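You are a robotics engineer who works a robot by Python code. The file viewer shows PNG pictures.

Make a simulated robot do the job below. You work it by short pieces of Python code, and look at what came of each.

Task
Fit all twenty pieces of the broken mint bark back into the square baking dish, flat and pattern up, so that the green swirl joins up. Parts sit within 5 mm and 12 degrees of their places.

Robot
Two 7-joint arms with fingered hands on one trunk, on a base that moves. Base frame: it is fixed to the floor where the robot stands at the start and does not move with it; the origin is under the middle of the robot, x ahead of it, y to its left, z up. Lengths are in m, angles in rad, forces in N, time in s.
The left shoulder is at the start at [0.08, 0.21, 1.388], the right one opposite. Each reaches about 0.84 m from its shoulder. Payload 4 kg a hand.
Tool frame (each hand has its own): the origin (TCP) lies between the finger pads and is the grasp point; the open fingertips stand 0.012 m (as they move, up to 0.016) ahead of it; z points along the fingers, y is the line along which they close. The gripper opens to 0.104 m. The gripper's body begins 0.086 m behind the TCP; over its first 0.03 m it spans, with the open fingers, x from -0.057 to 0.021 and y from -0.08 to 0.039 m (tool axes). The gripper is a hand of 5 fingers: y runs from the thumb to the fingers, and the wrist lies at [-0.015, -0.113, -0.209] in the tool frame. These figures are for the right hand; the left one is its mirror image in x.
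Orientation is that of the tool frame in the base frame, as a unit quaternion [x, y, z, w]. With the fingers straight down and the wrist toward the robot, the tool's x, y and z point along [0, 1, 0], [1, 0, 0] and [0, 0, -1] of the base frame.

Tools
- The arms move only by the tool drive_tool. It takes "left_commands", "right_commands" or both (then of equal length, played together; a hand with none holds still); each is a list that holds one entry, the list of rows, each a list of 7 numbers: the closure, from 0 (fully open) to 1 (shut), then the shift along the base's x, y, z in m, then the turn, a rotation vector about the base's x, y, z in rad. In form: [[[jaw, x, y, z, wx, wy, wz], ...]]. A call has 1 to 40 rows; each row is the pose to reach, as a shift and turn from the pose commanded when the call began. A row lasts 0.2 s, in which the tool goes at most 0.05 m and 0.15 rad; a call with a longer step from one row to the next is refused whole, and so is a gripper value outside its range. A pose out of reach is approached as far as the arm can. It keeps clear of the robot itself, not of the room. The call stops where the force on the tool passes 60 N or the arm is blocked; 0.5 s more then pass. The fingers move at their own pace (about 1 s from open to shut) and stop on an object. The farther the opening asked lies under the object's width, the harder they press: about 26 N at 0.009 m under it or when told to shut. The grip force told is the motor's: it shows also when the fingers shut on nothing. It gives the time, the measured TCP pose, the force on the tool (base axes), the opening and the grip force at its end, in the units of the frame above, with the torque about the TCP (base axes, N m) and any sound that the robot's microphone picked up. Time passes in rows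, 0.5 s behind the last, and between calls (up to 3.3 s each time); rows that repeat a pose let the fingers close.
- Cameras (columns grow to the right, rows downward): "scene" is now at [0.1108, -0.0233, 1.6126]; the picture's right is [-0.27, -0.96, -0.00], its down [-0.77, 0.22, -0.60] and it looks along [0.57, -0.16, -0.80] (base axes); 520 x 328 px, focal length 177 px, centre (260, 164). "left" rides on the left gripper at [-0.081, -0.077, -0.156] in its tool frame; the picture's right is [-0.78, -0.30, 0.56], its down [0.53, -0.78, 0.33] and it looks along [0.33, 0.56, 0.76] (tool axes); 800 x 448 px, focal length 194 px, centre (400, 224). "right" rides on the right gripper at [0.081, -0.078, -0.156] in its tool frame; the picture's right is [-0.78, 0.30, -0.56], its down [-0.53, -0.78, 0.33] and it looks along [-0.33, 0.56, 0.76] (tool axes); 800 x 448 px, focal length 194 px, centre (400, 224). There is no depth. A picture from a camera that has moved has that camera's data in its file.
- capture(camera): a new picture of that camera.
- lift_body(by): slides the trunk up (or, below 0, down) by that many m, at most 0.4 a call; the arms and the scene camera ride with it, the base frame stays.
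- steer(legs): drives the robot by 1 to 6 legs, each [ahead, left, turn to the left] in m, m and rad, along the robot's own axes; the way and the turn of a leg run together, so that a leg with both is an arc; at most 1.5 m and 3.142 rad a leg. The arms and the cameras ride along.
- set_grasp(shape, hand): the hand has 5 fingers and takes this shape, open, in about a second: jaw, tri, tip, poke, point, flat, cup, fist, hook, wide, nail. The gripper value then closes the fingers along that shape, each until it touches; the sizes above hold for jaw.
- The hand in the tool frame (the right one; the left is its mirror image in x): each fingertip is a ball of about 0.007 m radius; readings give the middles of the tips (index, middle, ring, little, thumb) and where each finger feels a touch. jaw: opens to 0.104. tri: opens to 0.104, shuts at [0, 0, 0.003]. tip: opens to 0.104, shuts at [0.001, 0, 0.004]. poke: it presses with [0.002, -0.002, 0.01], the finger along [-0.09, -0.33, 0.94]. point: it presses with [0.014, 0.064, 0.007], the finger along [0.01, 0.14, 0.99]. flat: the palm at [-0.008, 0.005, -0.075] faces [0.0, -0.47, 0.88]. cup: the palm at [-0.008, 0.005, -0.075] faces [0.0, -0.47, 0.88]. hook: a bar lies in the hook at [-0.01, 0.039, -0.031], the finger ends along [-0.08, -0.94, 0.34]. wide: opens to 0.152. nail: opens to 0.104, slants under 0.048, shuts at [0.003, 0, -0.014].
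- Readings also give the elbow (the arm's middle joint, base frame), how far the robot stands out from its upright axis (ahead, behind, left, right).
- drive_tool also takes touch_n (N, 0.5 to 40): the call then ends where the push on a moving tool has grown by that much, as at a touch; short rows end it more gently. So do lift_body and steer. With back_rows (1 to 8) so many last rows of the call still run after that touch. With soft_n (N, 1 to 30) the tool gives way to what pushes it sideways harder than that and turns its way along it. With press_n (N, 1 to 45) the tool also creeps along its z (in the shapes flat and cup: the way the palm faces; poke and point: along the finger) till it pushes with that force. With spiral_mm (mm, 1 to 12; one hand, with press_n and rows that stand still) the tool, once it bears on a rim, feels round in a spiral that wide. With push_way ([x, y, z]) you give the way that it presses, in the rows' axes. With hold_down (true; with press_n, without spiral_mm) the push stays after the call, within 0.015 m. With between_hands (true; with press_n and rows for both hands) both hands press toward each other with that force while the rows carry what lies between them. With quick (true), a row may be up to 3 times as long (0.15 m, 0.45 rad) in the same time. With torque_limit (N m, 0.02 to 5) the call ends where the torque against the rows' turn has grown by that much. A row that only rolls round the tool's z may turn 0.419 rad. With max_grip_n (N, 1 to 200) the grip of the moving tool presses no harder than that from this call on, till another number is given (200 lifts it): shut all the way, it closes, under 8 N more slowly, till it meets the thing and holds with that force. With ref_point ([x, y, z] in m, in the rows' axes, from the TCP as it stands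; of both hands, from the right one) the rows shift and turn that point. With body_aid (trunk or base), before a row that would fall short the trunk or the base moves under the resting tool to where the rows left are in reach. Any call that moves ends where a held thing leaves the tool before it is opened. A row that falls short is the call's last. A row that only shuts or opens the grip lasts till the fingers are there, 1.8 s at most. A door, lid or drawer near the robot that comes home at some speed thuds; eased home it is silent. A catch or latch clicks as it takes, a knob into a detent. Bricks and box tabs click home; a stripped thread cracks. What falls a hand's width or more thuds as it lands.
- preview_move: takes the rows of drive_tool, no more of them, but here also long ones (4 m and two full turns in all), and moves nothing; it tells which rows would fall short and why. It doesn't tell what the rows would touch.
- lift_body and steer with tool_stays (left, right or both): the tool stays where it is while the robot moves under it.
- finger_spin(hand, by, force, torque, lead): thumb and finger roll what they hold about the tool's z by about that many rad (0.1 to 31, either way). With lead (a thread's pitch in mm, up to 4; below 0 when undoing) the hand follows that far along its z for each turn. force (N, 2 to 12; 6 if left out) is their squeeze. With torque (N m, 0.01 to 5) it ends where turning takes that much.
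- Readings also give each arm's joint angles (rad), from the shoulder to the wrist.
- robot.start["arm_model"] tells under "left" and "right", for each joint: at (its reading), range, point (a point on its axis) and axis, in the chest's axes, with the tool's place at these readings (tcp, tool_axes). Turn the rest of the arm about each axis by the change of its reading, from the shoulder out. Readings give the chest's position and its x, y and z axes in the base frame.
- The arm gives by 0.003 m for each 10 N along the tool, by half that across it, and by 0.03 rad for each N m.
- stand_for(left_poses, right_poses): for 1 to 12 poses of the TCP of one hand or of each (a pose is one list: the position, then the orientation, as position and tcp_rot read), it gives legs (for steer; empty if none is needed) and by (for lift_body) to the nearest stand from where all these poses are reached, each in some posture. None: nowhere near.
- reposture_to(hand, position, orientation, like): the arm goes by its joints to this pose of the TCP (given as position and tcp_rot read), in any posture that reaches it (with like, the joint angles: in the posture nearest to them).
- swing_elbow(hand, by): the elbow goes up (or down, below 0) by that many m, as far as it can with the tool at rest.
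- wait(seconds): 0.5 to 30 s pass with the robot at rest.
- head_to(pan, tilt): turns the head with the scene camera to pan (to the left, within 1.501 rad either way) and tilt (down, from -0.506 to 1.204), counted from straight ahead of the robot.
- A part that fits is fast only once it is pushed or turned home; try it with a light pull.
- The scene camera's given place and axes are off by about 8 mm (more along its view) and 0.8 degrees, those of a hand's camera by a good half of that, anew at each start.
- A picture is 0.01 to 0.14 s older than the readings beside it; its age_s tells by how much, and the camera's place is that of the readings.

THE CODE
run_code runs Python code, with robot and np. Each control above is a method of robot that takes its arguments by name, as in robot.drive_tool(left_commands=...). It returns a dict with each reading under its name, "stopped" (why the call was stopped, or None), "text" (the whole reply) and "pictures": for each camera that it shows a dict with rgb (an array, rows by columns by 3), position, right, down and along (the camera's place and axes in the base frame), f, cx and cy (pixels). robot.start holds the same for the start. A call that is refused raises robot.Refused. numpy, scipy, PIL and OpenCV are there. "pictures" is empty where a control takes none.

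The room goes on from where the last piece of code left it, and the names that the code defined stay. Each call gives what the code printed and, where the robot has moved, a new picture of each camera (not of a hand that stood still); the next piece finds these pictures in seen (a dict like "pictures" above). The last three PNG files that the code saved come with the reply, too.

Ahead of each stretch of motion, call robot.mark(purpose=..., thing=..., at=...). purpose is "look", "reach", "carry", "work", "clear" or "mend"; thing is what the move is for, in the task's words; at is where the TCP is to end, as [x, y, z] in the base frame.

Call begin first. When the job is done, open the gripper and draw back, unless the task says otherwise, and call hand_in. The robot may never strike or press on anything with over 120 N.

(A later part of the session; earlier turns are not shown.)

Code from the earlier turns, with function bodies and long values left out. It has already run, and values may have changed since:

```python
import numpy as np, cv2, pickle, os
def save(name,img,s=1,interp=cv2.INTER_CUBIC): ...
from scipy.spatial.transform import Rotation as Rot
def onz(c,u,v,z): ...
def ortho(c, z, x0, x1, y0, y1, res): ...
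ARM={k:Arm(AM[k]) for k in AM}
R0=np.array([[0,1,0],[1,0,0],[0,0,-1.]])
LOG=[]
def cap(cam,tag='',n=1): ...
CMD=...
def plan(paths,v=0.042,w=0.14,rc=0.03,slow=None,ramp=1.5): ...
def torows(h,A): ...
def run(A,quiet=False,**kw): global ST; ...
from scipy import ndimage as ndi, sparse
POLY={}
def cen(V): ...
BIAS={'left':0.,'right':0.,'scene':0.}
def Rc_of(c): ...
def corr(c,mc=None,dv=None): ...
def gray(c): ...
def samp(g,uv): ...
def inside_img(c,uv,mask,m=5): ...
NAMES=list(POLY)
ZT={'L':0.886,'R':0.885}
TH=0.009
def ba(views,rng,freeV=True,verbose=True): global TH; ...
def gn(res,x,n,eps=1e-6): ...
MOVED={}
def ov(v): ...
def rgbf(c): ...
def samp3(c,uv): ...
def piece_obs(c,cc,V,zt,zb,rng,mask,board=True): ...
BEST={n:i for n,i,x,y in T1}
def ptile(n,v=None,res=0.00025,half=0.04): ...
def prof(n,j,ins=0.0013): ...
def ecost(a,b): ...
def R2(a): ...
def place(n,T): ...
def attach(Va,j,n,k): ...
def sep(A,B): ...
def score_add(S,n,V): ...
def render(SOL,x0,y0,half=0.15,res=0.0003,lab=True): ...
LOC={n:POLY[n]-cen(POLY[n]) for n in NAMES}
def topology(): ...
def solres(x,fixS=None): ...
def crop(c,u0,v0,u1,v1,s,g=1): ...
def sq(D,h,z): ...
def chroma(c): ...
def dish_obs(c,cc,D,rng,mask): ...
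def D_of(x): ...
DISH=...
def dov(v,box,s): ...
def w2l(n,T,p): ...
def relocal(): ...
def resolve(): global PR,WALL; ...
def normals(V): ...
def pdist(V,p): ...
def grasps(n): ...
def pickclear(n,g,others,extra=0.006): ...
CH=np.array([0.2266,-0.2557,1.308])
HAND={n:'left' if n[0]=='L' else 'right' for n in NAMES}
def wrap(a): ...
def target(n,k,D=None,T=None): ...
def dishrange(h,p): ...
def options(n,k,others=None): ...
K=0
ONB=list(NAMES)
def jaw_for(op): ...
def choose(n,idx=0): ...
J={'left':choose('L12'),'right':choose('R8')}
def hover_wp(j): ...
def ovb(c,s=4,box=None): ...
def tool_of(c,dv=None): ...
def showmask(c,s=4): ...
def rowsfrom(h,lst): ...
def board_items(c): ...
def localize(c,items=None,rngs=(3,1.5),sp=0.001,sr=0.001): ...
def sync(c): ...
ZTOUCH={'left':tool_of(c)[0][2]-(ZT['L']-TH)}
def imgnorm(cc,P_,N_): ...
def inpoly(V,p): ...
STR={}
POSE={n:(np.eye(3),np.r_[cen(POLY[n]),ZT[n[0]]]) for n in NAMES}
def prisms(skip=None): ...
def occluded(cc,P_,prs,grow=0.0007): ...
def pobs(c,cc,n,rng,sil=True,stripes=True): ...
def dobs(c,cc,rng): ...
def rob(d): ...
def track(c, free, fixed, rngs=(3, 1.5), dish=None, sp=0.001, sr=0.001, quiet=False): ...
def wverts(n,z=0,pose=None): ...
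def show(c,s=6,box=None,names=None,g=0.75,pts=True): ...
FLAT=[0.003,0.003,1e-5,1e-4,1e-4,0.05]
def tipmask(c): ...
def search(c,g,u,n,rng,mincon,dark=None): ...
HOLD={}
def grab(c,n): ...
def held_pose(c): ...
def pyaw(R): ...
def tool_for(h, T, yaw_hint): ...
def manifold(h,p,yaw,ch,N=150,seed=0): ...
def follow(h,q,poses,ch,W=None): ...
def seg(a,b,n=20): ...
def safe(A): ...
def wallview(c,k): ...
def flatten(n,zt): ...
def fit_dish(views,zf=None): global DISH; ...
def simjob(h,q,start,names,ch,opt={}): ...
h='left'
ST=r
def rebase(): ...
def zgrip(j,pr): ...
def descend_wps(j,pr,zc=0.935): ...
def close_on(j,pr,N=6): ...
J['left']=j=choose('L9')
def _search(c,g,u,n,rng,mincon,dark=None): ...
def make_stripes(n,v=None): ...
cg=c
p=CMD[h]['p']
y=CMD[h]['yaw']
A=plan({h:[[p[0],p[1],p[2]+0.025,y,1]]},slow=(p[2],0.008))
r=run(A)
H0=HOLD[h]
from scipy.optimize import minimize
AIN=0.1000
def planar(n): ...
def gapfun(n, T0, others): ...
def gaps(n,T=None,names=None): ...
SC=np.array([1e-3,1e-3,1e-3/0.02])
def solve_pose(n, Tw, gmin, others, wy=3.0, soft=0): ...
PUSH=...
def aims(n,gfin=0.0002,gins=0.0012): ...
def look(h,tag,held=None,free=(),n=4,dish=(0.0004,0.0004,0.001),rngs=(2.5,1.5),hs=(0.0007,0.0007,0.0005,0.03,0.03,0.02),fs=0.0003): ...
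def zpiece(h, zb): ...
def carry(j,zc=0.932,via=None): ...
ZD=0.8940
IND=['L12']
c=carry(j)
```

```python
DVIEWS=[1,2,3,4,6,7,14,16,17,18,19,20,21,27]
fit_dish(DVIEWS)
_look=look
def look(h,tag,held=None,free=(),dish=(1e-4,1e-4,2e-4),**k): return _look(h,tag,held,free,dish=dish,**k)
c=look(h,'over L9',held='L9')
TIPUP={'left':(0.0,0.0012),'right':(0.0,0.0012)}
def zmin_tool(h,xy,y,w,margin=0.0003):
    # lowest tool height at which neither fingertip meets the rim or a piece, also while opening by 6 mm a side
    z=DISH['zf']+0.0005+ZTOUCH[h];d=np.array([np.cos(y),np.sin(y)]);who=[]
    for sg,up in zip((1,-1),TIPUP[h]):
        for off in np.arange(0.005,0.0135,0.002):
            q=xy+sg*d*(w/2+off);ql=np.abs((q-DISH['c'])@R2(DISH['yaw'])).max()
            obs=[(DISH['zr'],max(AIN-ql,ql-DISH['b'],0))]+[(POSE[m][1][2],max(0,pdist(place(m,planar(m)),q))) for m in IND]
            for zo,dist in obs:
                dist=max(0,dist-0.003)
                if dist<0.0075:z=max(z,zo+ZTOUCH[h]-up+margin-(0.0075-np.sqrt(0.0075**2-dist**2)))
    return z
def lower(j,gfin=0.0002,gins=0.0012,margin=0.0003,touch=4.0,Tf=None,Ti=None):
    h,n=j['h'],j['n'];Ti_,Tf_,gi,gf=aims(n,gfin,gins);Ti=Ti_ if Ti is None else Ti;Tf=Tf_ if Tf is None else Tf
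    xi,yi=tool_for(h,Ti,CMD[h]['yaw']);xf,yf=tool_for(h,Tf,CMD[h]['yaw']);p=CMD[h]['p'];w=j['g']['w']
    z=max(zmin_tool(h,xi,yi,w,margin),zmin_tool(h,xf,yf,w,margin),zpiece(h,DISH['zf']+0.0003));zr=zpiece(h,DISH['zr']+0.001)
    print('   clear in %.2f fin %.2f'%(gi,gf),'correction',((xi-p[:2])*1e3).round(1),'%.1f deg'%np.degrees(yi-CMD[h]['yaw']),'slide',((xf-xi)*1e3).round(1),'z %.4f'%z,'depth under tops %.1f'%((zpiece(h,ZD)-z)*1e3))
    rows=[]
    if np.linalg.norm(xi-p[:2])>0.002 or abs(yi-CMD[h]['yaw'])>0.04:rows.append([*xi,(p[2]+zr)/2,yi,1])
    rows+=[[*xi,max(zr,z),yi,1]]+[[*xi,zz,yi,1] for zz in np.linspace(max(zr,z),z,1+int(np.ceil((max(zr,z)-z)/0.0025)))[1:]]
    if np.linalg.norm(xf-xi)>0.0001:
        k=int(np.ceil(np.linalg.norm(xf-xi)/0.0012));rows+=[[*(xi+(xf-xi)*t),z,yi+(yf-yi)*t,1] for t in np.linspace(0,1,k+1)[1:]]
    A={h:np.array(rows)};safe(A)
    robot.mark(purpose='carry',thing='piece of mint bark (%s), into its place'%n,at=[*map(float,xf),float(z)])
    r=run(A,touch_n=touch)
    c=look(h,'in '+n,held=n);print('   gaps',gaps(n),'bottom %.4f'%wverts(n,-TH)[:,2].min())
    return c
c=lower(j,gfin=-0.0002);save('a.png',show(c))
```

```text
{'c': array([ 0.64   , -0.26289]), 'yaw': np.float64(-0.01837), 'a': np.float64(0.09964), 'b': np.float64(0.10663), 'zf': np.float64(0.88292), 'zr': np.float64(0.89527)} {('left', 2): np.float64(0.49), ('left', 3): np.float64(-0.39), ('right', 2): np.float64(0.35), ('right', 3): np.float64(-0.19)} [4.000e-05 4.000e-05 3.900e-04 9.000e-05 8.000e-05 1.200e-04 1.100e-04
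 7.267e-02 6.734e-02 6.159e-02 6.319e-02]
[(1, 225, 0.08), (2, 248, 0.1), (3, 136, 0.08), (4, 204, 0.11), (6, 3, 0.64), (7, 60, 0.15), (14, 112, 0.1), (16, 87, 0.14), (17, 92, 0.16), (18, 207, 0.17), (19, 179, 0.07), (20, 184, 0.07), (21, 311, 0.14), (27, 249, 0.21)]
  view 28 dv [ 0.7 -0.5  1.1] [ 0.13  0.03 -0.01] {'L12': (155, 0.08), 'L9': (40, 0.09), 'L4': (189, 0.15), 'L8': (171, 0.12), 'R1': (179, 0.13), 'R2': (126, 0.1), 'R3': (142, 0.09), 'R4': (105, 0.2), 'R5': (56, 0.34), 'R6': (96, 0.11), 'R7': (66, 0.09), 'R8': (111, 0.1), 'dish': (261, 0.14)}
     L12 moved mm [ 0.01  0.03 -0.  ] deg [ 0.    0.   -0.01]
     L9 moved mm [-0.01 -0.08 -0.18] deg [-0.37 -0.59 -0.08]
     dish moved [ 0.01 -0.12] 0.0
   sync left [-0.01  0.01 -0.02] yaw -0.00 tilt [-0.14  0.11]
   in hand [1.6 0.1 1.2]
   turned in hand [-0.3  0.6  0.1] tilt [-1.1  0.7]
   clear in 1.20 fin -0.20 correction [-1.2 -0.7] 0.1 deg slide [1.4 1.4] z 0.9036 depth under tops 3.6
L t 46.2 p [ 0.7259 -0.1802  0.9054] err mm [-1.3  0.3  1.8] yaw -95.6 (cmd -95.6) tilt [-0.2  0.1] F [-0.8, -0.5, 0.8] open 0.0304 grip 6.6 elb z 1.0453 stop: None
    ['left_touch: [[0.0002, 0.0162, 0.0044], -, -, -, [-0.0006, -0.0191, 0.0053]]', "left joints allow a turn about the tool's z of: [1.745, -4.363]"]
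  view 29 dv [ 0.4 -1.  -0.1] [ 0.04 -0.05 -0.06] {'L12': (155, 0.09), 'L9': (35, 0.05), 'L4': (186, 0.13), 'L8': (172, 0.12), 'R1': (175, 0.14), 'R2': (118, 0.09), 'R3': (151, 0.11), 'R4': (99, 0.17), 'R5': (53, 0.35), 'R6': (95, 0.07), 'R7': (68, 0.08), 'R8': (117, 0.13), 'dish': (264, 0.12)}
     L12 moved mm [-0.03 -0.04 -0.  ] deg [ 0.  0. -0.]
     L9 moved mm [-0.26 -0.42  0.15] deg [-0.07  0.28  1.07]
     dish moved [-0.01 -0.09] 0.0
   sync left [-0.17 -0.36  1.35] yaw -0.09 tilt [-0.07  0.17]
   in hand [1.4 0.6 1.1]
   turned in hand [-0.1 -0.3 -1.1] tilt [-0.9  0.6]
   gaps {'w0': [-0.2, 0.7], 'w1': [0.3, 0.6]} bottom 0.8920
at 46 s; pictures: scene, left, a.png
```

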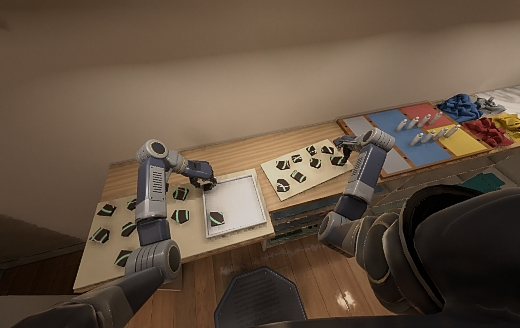

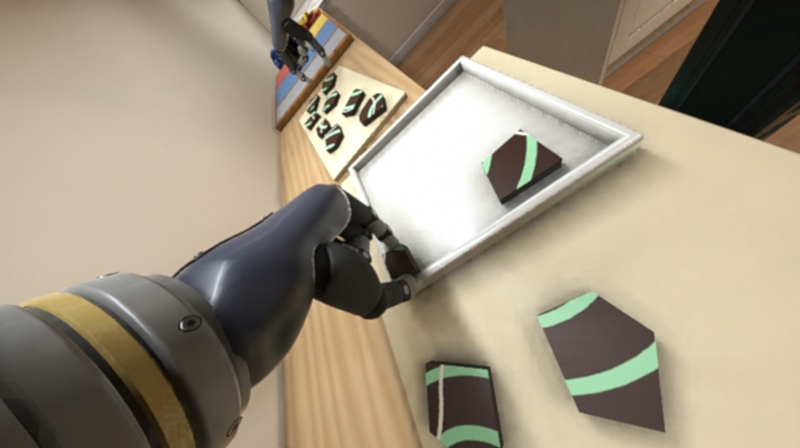

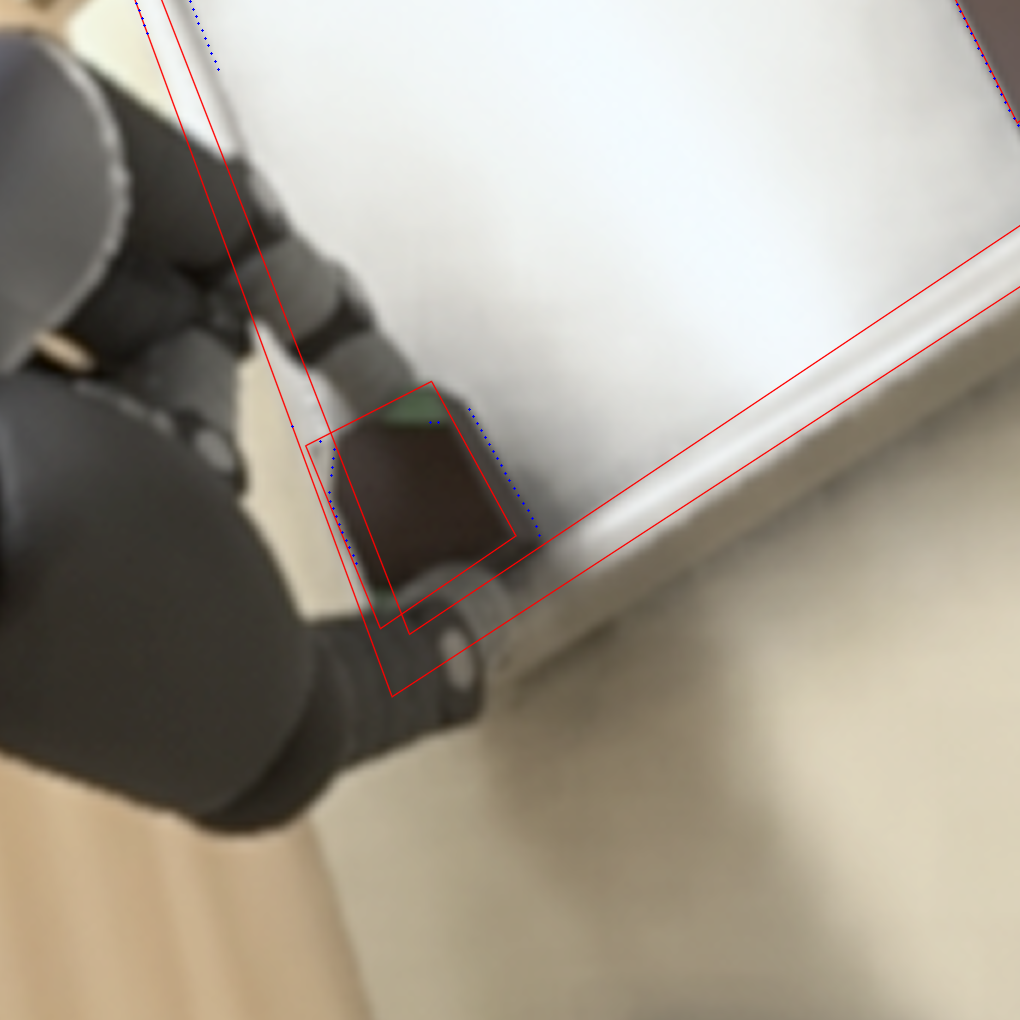

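```python
def release(j,up=0.018,extra=0.010):
    h,n=j['h'],j['n'];p=CMD[h]['p'];y=CMD[h]['yaw'];jw=jaw_for(j['g']['w']+extra)
    robot.mark(purpose='clear',thing='piece of mint bark (%s)'%n,at=[float(p[0]),float(p[1]),float(p[2]+up)])
    r=run({h:np.array([[*p,y,jw],[p[0],p[1],p[2]+up*0.35,y,jw],[p[0],p[1],p[2]+up,y,jw]])})
    flatten(n,ZD);IND.append(n);HOLD.pop(h,None)
    c=look(h,'set '+n,free=[n],rngs=(3,2,1.5));print('   gaps',gaps(n),'off nominal',((planar(n)-target(n,K))[:2]*1e3).round(1),'%.1f deg'%np.degrees(wrap(planar(n)-target(n,K))[2]))
    return c
c=release(j);save('a.png',show(c))
```

```text
L t 48.0 p [ 0.725  -0.1797  0.9212] err mm [-2.   1.2 -1.7] yaw -95.6 (cmd -95.7) tilt [-0.1  0.1] F [0.2, -0.3, 0.3] open 0.041 grip 0.1 elb z 1.0506 stop: None
    ["left joints allow a turn about the tool's z of: [1.745, -4.538]"]
  view 30 dv [ 1.  -0.8 -0.4] [ 0.05 -0.03 -0.05] {'L9': (30, 0.07), 'L12': (154, 0.08), 'L4': (189, 0.11), 'L8': (171, 0.11), 'R1': (178, 0.15), 'R2': (128, 0.07), 'R3': (148, 0.13), 'R4': (107, 0.17), 'R5': (64, 0.24), 'R6': (97, 0.09), 'R7': (67, 0.07), 'R8': (96, 0.09), 'dish': (286, 0.12)}
     L9 moved mm [-0.6  0.3 -0. ] deg [ 0. -0. -1.]
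     L12 moved mm [ 0.02  0.02 -0.  ] deg [-0.    0.    0.05]
     dish moved [-0.01 -0.06] 0.0
   sync left [-0.16  1.03 -2.21] yaw 0.00 tilt [0.   0.09]
   gaps {'w0': [0.8, 1.0], 'w1': [-0.1, 0.1]} off nominal [-0.5  0.5] -0.1 deg
at 48 s; pictures: scene, left, a.png
```

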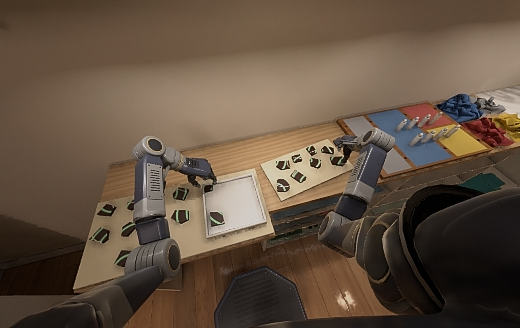

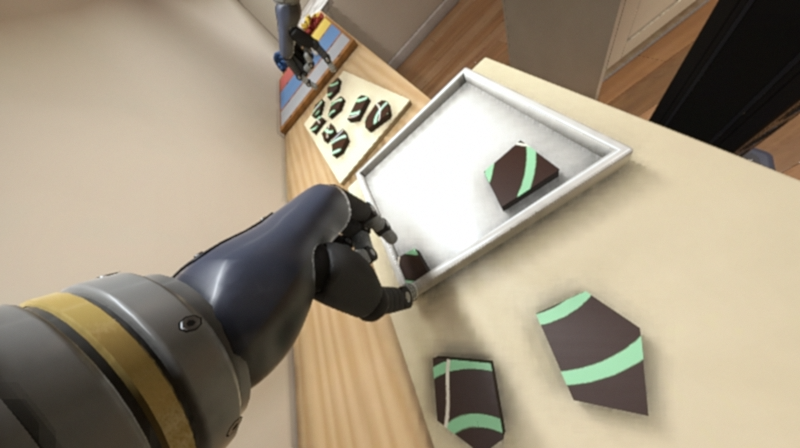

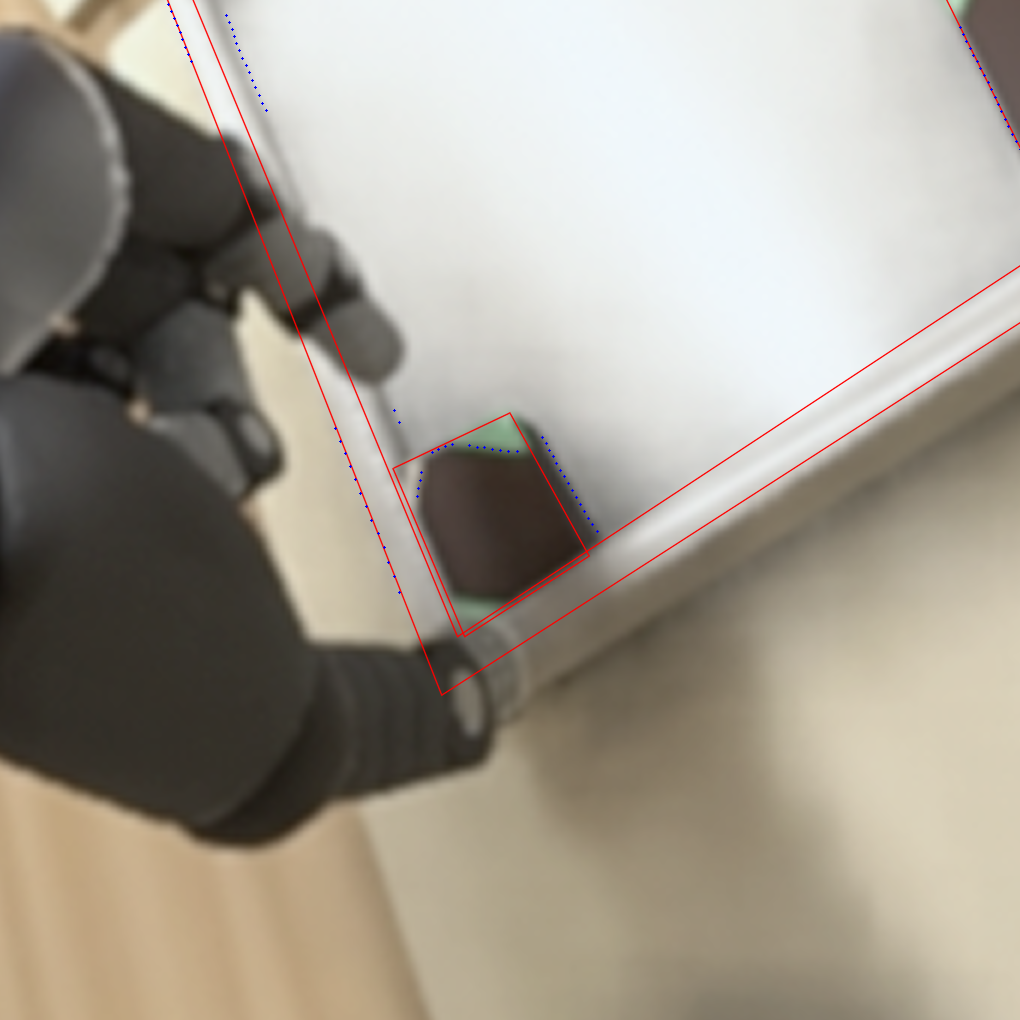

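```python
TIPUP={'left':(0.0,0.0),'right':(0.0,0.0)}
n='L12';g=[g for g in grasps(n) if g['e']==(0,2)][0];T=planar(n);d=R2(T[2])@g['d'];y0=np.arctan(d[1]/d[0])
J[h]=j=dict(n=n,h=h,g=g,y0=y0,y1=y0+wrap(target(n,K)[2]-T[2]),xy=T[:2]+R2(T[2])@g['mid'],jaw=jaw_for(g['w']+0.012))
zg=ZD-TH+ZTOUCH[h]+0.0025;print(j['xy'],np.degrees([j['y0'],j['y1']]),zg)
A=plan({h:[[*j['xy'],0.928,y0,j['jaw']],[*j['xy'],zg,y0,j['jaw']]]},rc=0.012,slow=(zg,0.008));safe(A)
robot.mark(purpose='mend',thing='corner piece L12: grip it anew, deeper',at=[*map(float,A[h][-1,:3])])
r=run(A);print(r['left_elbow'],r['left_joint angles'])
c=close_on(j,0.0025);save('a.png',show(c))
```

```text
[ 0.59299606 -0.19734777] [-9.37886191 -7.39157764] 0.8942813430441915
L t 51.0 p [ 0.5923 -0.1974  0.8956] err mm [-0.7 -0.1  1.3] yaw -9.8 (cmd -9.4) tilt [0.  0.2] F [0.5, -0.1, 0.1] open 0.0598 grip 0.1 elb z 1.018 stop: None
    ["left joints allow a turn about the tool's z of: [1.92, -1.222]"]
[0.2394, -0.0093, 1.018] [-0.494, -0.185, -0.077, 1.988, -0.265, -1.204, 0.408]
   sync left [-0.13  0.22  1.5 ] yaw -0.35 tilt [0.06 0.13]
   off grasp mm [ 0.1 -0.2 -1.5]
L t 52.3 p [ 0.5924 -0.197   0.8925] err mm [-0.5  0.1 -1.8] yaw -9.8 (cmd -9.7) tilt [0.  0.2] F [0.5, -0.1, 0.2] open 0.0419 grip 6.4 elb z 1.02 stop: None
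    ['left_touch: [[0.0003, 0.0217, 0.0046], -, -, -, [0.0009, -0.0246, 0.0025]]', "left joints allow a turn about the tool's z of: [1.92, -1.222]"]
   tips [0.0001, 0.0263, 0.0043] [0.0005, -0.0313, 0.0028]
  view 32 dv [-0.1 -0.2  0.9] [ 0.01 -0.06 -0.03] {'L12': (108, 0.06), 'L8': (7, 0.06), 'L10': (55, 0.07), 'L11': (121, 0.04), 'R1': (100, 0.09), 'R3': (17, 0.05), 'L9': (23, 0.17)}
     L12 moved mm [-1.34  0.66 -0.  ] deg [0.   0.   0.11]
   sync left [ 0.23 -0.23 -0.65] yaw -0.03 tilt [0.03 0.17]
   in hand [ 1.2 -1.6 -0.4]
   protrusion 1.9
at 52 s; pictures: scene, left, a.png
```

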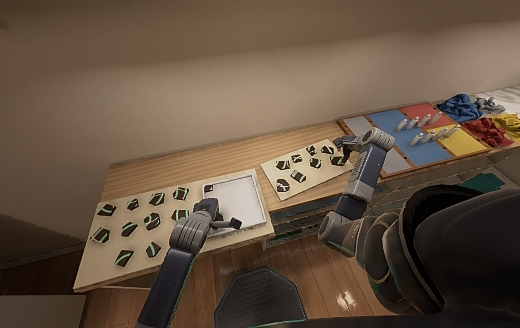

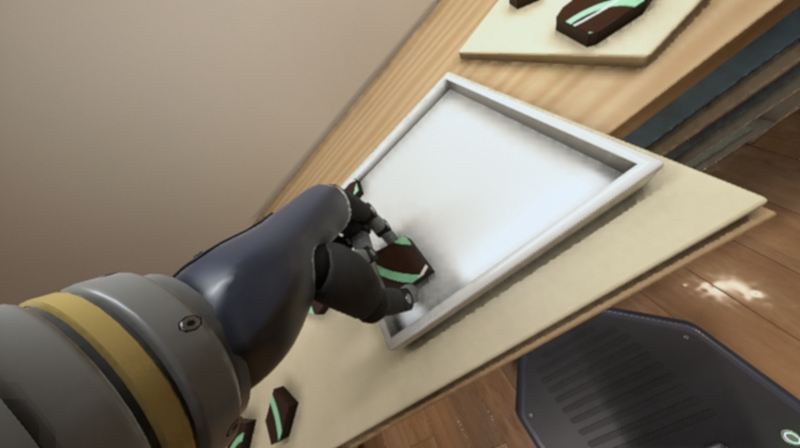

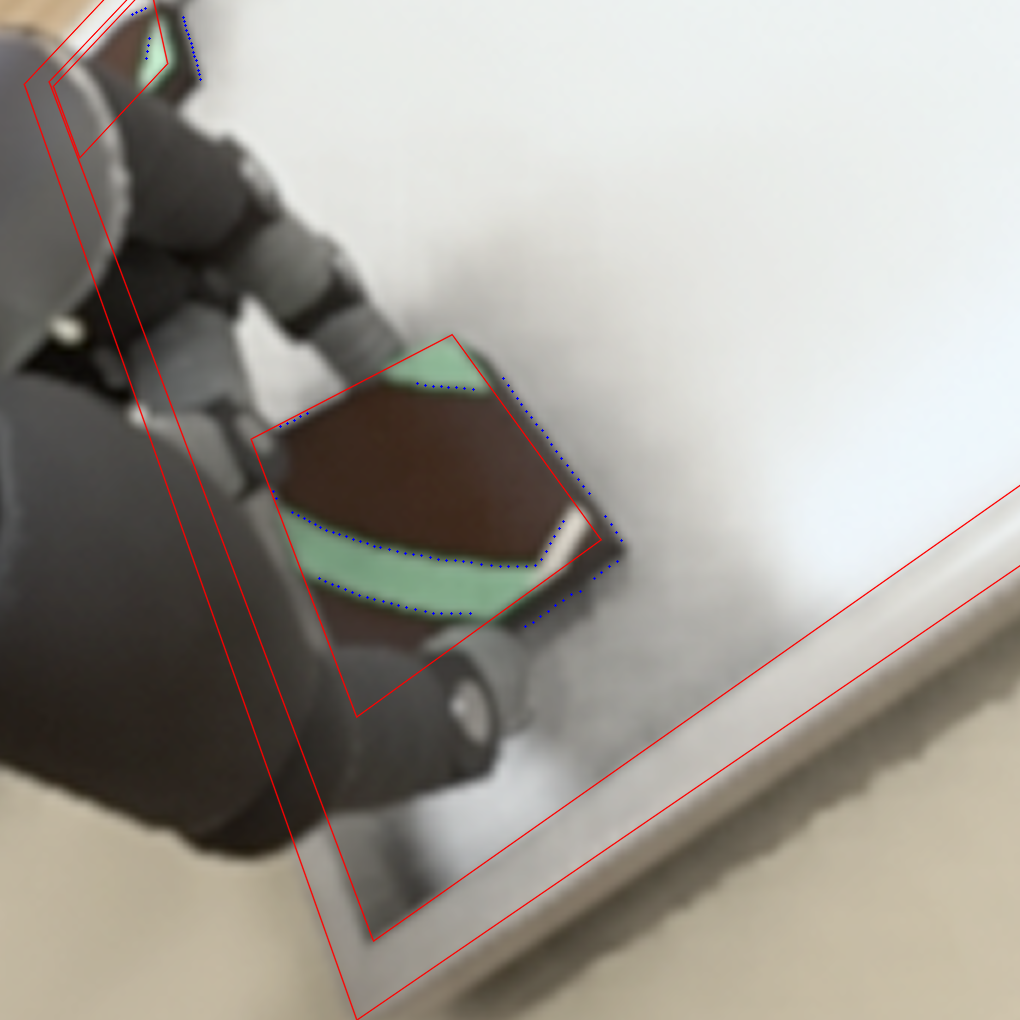

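```python
c=carry(j,zc=0.9125)
save('a.png',show(c))
```

```text
L t 53.6 p [ 0.5658 -0.1878  0.9114] err mm [-1.6 -1.3  1. ] yaw -7.5 (cmd -7.9) tilt [0.  0.3] F [0.9, 0.3, 0.0] open 0.0397 grip 6.1 elb z 1.0223 stop: None
    ['left_touch: [[0.0007, 0.0223, 0.0042], -, -, -, [0.0006, -0.0252, 0.003]]', "left joints allow a turn about the tool's z of: [1.745, -1.047]"]
   elbow [0.2167, 0.002, 1.0223] [-0.504, -0.267, -0.11, 2.098, -0.323, -1.253, 0.476]
  view 33 dv [-1.2 -0.5 -0.6] [ 0.03 -0.05  0.03] {'L9': (43, 0.1), 'L12': (111, 0.06), 'L10': (108, 0.09), 'L11': (128, 0.05), 'R1': (140, 0.16), 'R3': (24, 0.14), 'dish': (213, 0.16)}
     L9 moved mm [-0.13  0.02 -0.  ] deg [-0.    0.    0.11]
     L12 moved mm [ 0.25  0.44 -0.28] deg [ 0.09  0.45 -0.22]
     dish moved [0.05 0.15] -0.0
   sync left [-1.33 -0.47  0.11] yaw 0.43 tilt [0.03 0.22]
   in hand [ 1.6 -1.4 -0.1]
   turned in hand [0.5 0.  0.2] tilt [ 0.4 -0.2]
at 54 s; pictures: scene, left, a.png
```

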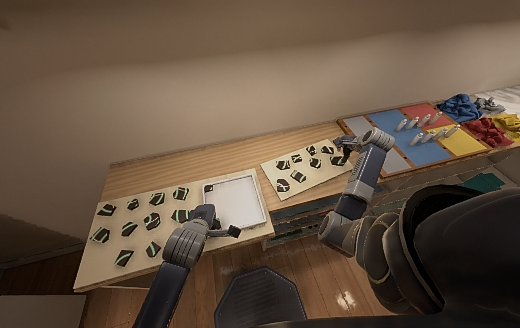

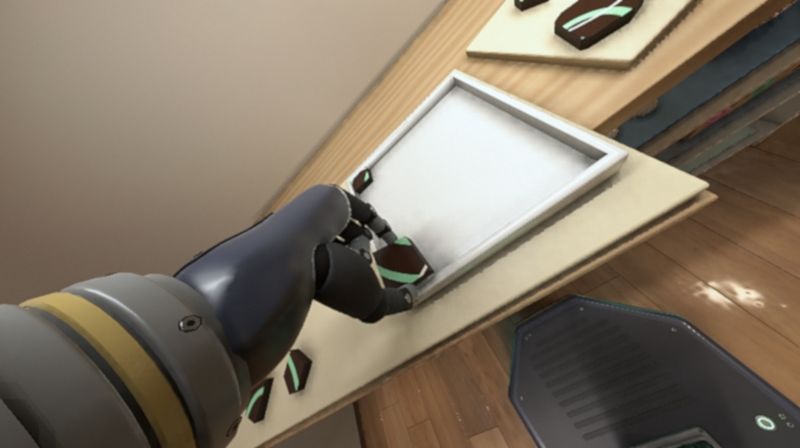

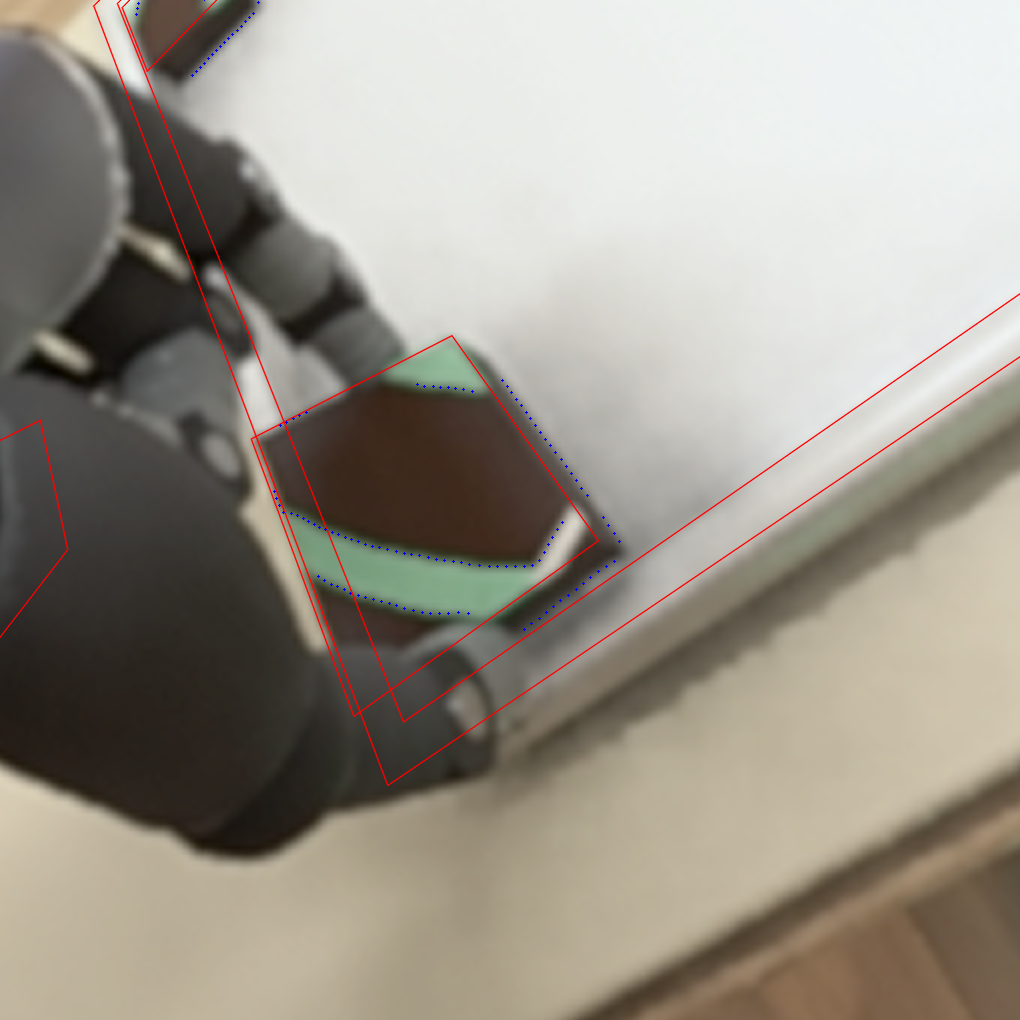

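```python
def okay(j):
    n=j['n'];g=min([v[0] for v in gaps(n).values()]+[9]);tl=np.degrees(np.linalg.norm(POSE[n][0][:2,2]));zb=wverts(n,-TH)[:,2].mean()
    good=g>-0.6 and tl<4 and zb<ZD+0.0003 and not ST['stopped']
    print('   check: gap %.1f tilt %.1f bottom %.4f'%(g,tl,zb),'OK' if good else 'NOT OK');return good
c=c1=lower(j,gfin=-0.0001,gins=0.0013,margin=0.0);im1=show(c,5)
if okay(j): c=release(j)
save('a.png',np.hstack([im1,show(c,5)]))
```

```text
clear in 1.30 fin -0.10 correction [1.3 0.4] -0.2 deg slide [-1.4  1.4] z 0.9045 depth under tops 1.1
L t 54.7 p [ 0.5668 -0.1859  0.9061] err mm [ 0.8 -0.8  1.6] yaw -7.9 (cmd -7.7) tilt [-0.1  0.3] F [0.4, -0.9, 1.3] open 0.0397 grip 6.3 elb z 1.0252 stop: None
    ['left_touch: [[0.0009, 0.0219, 0.0036], -, -, -, [-0.0007, -0.0266, 0.0046]]', "left joints allow a turn about the tool's z of: [1.745, -1.047]"]
  view 34 dv [ 0.1 -0.6  0.7] [0.08 0.06 0.09] {'L9': (50, 0.15), 'L12': (98, 0.05), 'L10': (89, 0.08), 'L11': (123, 0.04), 'R1': (93, 0.11), 'dish': (196, 0.1)}
     L9 moved mm [-0.18  0.08 -0.  ] deg [-0.    0.    0.27]
     L12 moved mm [ 0.04  0.01 -0.03] deg [ 0.06 -0.2   0.02]
     dish moved [0.04 0.06] -0.0
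   sync left [1.08 0.07 0.98] yaw -0.18 tilt [-0.13  0.34]
   in hand [ 1.6 -1.3 -0.1]
   turned in hand [-0.2  0.1 -0. ] tilt [ 0.4 -0.3]
   gaps {'w1': [-0.2, 0.1], 'w2': [1.0, 1.1]} bottom 0.8938
   check: gap -0.2 tilt 0.5 bottom 0.8941 OK
L t 56.6 p [ 0.5661 -0.1839  0.9232] err mm [-1.   1.2 -0.3] yaw -7.9 (cmd -7.9) tilt [-0.1  0.2] F [0.3, 0.5, 0.4] open 0.0586 grip 0.0 elb z 1.0229 stop: None
    ["left joints allow a turn about the tool's z of: [1.745, -1.047]"]
  view 35 dv [-1.1 -0.1 -1. ] [ 0.01 -0.    0.13] {'L12': (105, 0.07), 'L9': (48, 0.16), 'L10': (124, 0.09), 'L11': (127, 0.03), 'R1': (169, 0.15), 'R3': (41, 0.08), 'dish': (213, 0.09)}
     L12 moved mm [-1.05 -0.44 -0.  ] deg [ 0.   -0.   -0.02]
     L9 moved mm [0.09 0.15 0.  ] deg [-0.    0.    0.08]
     dish moved [0.03 0.07] -0.0
   sync left [-0.81  0.79 -0.62] yaw -0.07 tilt [0.06 0.25]
   gaps {'w1': [0.5, 0.7], 'w2': [-0.1, -0.1]} off nominal [-0.5 -0.1] -0.2 deg
at 57 s; pictures: scene, left, a.png
```

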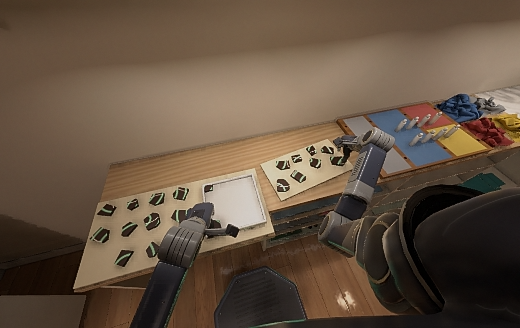

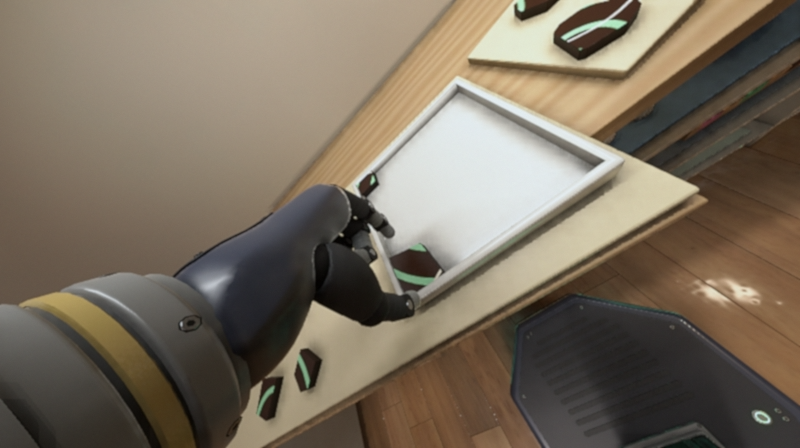

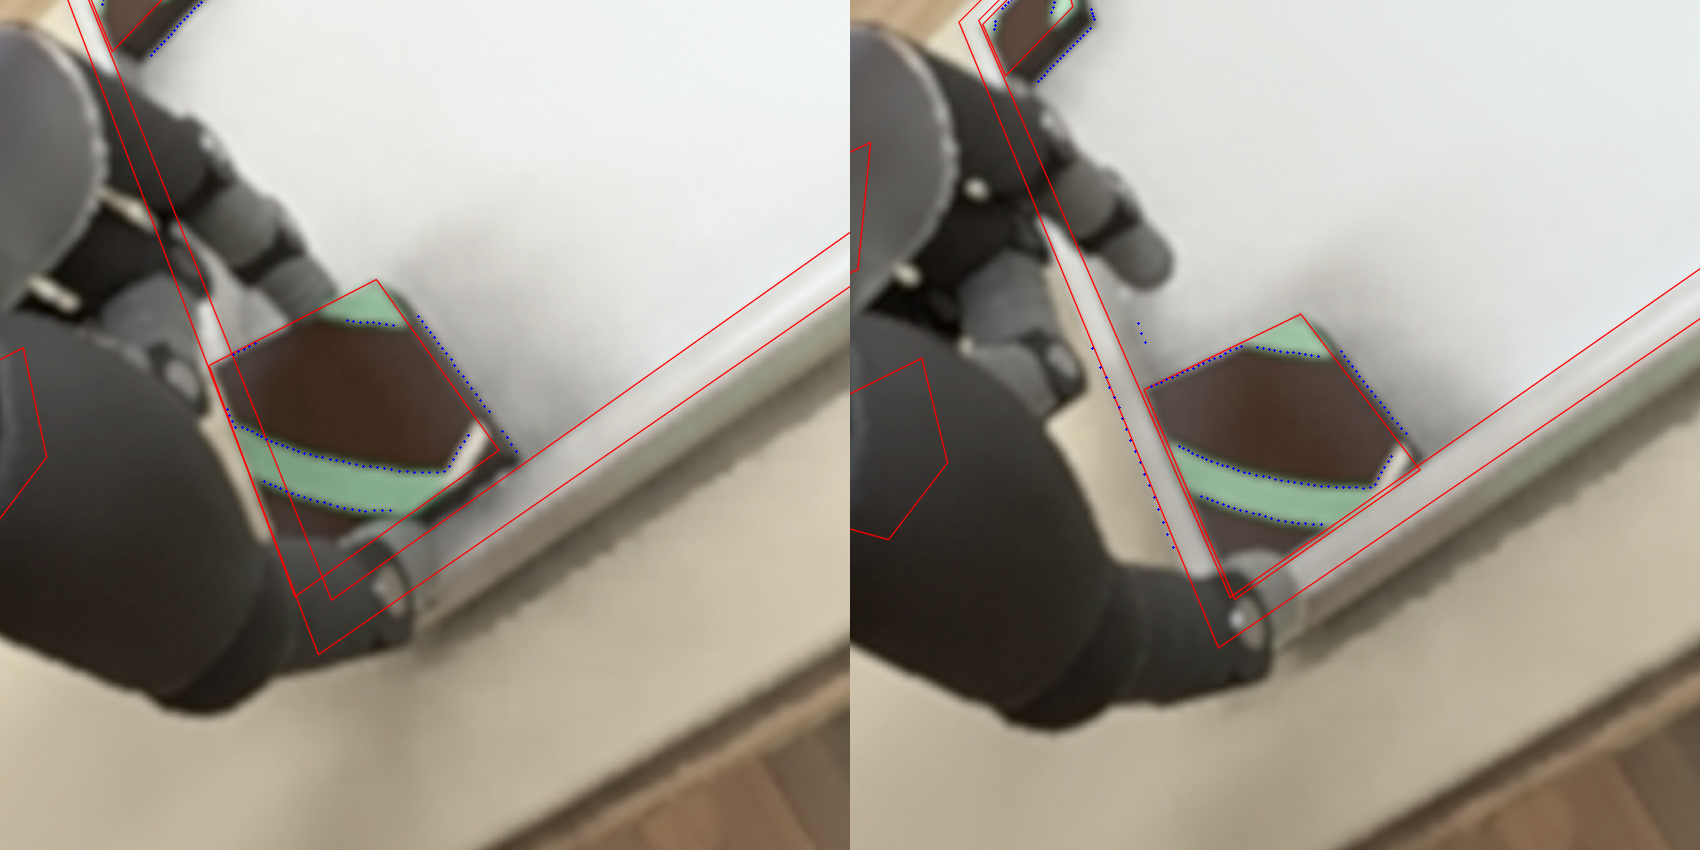

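```python
def mk(n,e,y0deg,h=None):
    h=h or HAND[n];g=[g for g in grasps(n) if g['e']==e][0];T=planar(n);d=R2(T[2])@g['d'];a=np.arctan2(d[1],d[0]);y0=a+np.pi*np.round((np.radians(y0deg)-a)/np.pi)
    dy=wrap(target(n,K)[2]-T[2]);y1=min([y0+dy+2*np.pi*k for k in(-1,0,1)],key=abs)
    return dict(n=n,h=h,g=g,y0=y0,y1=y1,xy=T[:2]+R2(T[2])@g['mid'],jaw=jaw_for(g['w']+0.012))
def fullpreview(j):
    h=j['h'];T=target(j['n'],K);c=CMD[h];W=[[*j['xy'],0.935,j['y0'],j['jaw']],[*j['xy'],0.886,j['y0'],j['jaw']],[*j['xy'],0.932,j['y0'],j['jaw']],[*T[:2],0.932,j['y1'],j['jaw']],[*T[:2],0.903,j['y1'],j['jaw']]]
    D=[np.r_[c['p'],c['yaw'],c['jaw']]]
    for w,k in zip(W,(6,1,1,8,1)):D+=list(np.linspace(D[-1],w,k+1)[1:])
    t=robot.preview_move(**{h+'_commands':[torows(h,np.array(D[1:]))]})['text'].split('\n')[0]
    qs=follow(h,np.array(ST[h+'_joint angles']),sum([seg(a,b,6) for a,b in zip(D,D[1:])],[]),CH);Q=np.array([q for q,ok in qs]);mg=np.minimum(Q-ARM[h].rg[:,0],ARM[h].rg[:,1]-Q).min(0)
    print(j['n'],j['g']['e'],'wedge %.0f w %.0f yaw %.0f>%.0f'%(j['g']['wedge'],j['g']['w']*1e3,np.degrees(j['y0']),np.degrees(j['y1'])),'clear %.0f'%(pickclear(j['n'],j['g'],ONB)*1e3),'|',t[:230],'| limit j%d %.2f'%(mg.argmin()+1,mg.min()),'end',Q[-1].round(1))
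    return t.startswith('every')
for a in[('L11',(0,3),-55),('L11',(0,3),125),('L11',(2,4),-131),('L11',(2,4),49),('L8',(0,3),-29),('L8',(2,4),-105)]:fullpreview(mk(*a))
```

```text
L11 (0, 3) wedge 20 w 36 yaw -56>79 clear 40 | every row is in reach | limit j6 0.02 end [-0.7  0.6  0.2  1.2 -0.7 -1.9  1.8]
L11 (0, 3) wedge 20 w 36 yaw 124>-101 clear 40 | left hand would fall short: row 6, 7, 8 (row 6: joint 1 at its end (1 is at the shoulder); short by 0.006 m and 0.07 rad; another posture of the arm reaches the last pose; with body_aid the robot looks for a place from which the r | limit j1 0.02 end [ 0.5  0.7 -1.   1.2  1.2 -1.5 -1.4]
L11 (2, 4) wedge 6 w 36 yaw -131>4 clear 32 | left hand would fall short: row 15, 16, 17 (row 15: joint 1 at its end (1 is at the shoulder); short by 0.033 m and 0.279 rad; another posture of the arm reaches the last pose; with body_aid the robot looks for a place from which  | limit j6 0.02 end [ 0.6  0.3 -1.2  1.7 -0.1 -1.3  0.8]
L11 (2, 4) wedge 6 w 36 yaw 49>-176 clear 32 | every row is in reach | limit j6 0.02 end [ 0.   1.1 -1.1  0.6  1.3 -1.9 -2.5]
L8 (0, 3) wedge 24 w 44 yaw -29>-2 clear 25 | every row is in reach | limit j4 0.43 end [-0.6 -0.1 -0.   1.9 -0.3 -1.3  0.6]
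L8 (2, 4) wedge 25 w 59 yaw -106>-78 clear 28 | every row is in reach | limit j6 0.02 end [ 0.4  0.2 -0.6  1.7  0.7 -1.6 -1.1]
at 57 s; pictures: scene
```

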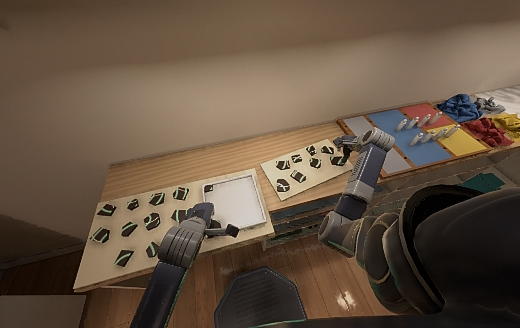

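```python
PR_=0.003
def reach(j,pr=None,other=None):
    pr=PR_ if pr is None else pr;h=j['h'];J[h]=j;zg=zgrip(j,pr)-0.0004
    A=plan({h:[[*j['xy'],0.93,j['y0'],j['jaw']],[*j['xy'],zg,j['y0'],j['jaw']]],**(other or {})},rc=0.018,slow=(zg,0.006));safe(A)
    robot.mark(purpose='reach',thing='piece of mint bark (%s)'%j['n'],at=[*map(float,A[h][-1,:3])])
    r=run(A);assert not r['stopped'];return r
def held_ok(j):
    h=j['h'];o=ST[h+'_opening'];w=j['g']['w'];good=-0.0085<o-w<0.001 and ST[h+'_grasp_force']>3
    print('   hold: opening-width %.1f'%((o-w)*1e3),'OK' if good else 'NOT OK');return good
j=mk('L11',(0,3),-55)
reach(j);cg=close_on(j,PR_);im0=show(cg,5)
if held_ok(j): c=carry(j);held_ok(j)
save('a.png',np.hstack([im0,show(c,5)]))
```

```text
L t 59.0 p [0.55   0.0242 0.8864] err mm [-0.9 -1.   0.2] yaw -55.6 (cmd -55.7) tilt [-0.4  0.1] F [0.6, -0.8, 0.4] open 0.0475 grip 0.0 elb z 1.0075 stop: None
    ["left joints allow a turn about the tool's z of: [0.175, -2.793]"]
   sync left [-0.3   0.37 -0.06] yaw 0.07 tilt [-0.13 -0.02]
   off grasp mm [ 0.3 -0.4  0.5]
L t 60.5 p [0.5499 0.0243 0.8865] err mm [-0.7 -1.2 -0.1] yaw -55.6 (cmd -55.6) tilt [-0.3  0.2] F [-0.6, 0.4, -0.5] open 0.0334 grip 5.7 elb z 1.0075 stop: None
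    ['left_touch: [[-0.0003, 0.0172, 0.0034], -, -, -, [-0.0009, -0.0189, 0.0034]]', "left joints allow a turn about the tool's z of: [0.175, -2.793]"]
   tips [-0.0003, 0.022, 0.0047] [0.0001, -0.0258, 0.0034]
  view 37 dv [ 0.2 -1.1  1.1] [-0.01 -0.01 -0.13] {'L11': (10, 0.05), 'L1': (33, 0.07), 'L5': (115, 0.14), 'L6': (86, 0.12), 'L8': (75, 0.07), 'L10': (154, 0.1), 'R1': (67, 0.09), 'R3': (147, 0.09), 'R4': (24, 0.24), 'L9': (35, 0.17), 'L12': (98, 0.15)}
     L11 moved mm [ 0.67 -0.6  -0.  ] deg [-0.    0.    0.24]
   sync left [ 0.23 -0.4  -0.5 ] yaw 0.03 tilt [-0.16  0.05]
   in hand [-1.   1.3  0.3]
   protrusion 2.5
   hold: opening-width -2.6 OK
L t 65.1 p [ 0.6938 -0.1846  0.9116] err mm [ 0.3 -1.1  0.6] yaw 78.4 (cmd 78.7) tilt [-0.1  0.2] F [0.5, 0.1, -0.2] open 0.0318 grip 5.7 elb z 1.0435 stop: None
    ['left_touch: [[-0.0009, 0.0169, 0.0039], -, -, -, [-0.0006, -0.019, 0.0023]]', "left joints allow a turn about the tool's z of: [5.061, -1.571]"]
   elbow [0.4061, -0.1427, 1.0435] [-0.744, 0.553, 0.206, 1.227, -0.764, -1.934, 1.723]
  view 38 dv [ 0.5 -2.3  0.9] [0.04 0.06 0.02] {'L9': (26, 0.11), 'L12': (104, 0.06), 'L11': (87, 0.09), 'L1': (108, 0.15), 'L2': (87, 0.12), 'L3': (167, 0.11), 'L4': (212, 0.12), 'L5': (122, 0.13), 'L6': (109, 0.08), 'L7': (49, 0.12), 'dish': (73, 0.15)}
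     L9 moved mm [-0.04 -0.32 -0.  ] deg [-0.    0.   -0.15]
     L11 moved mm [ 0.74 -1.42  0.1 ] deg [-0.67  0.92  0.17]
     dish moved [ 0.06 -0.04] -0.0
   sync left [ 0.6  -2.22  0.45] yaw -0.30 tilt [-0.2   0.27]
   in hand [-2.   0.2  0.3]
   turned in hand [ 0.8  0.8 -0.2] tilt [1.2 0.2]
   hold: opening-width -4.2 OK
at 65 s; pictures: scene, left, a.png
```

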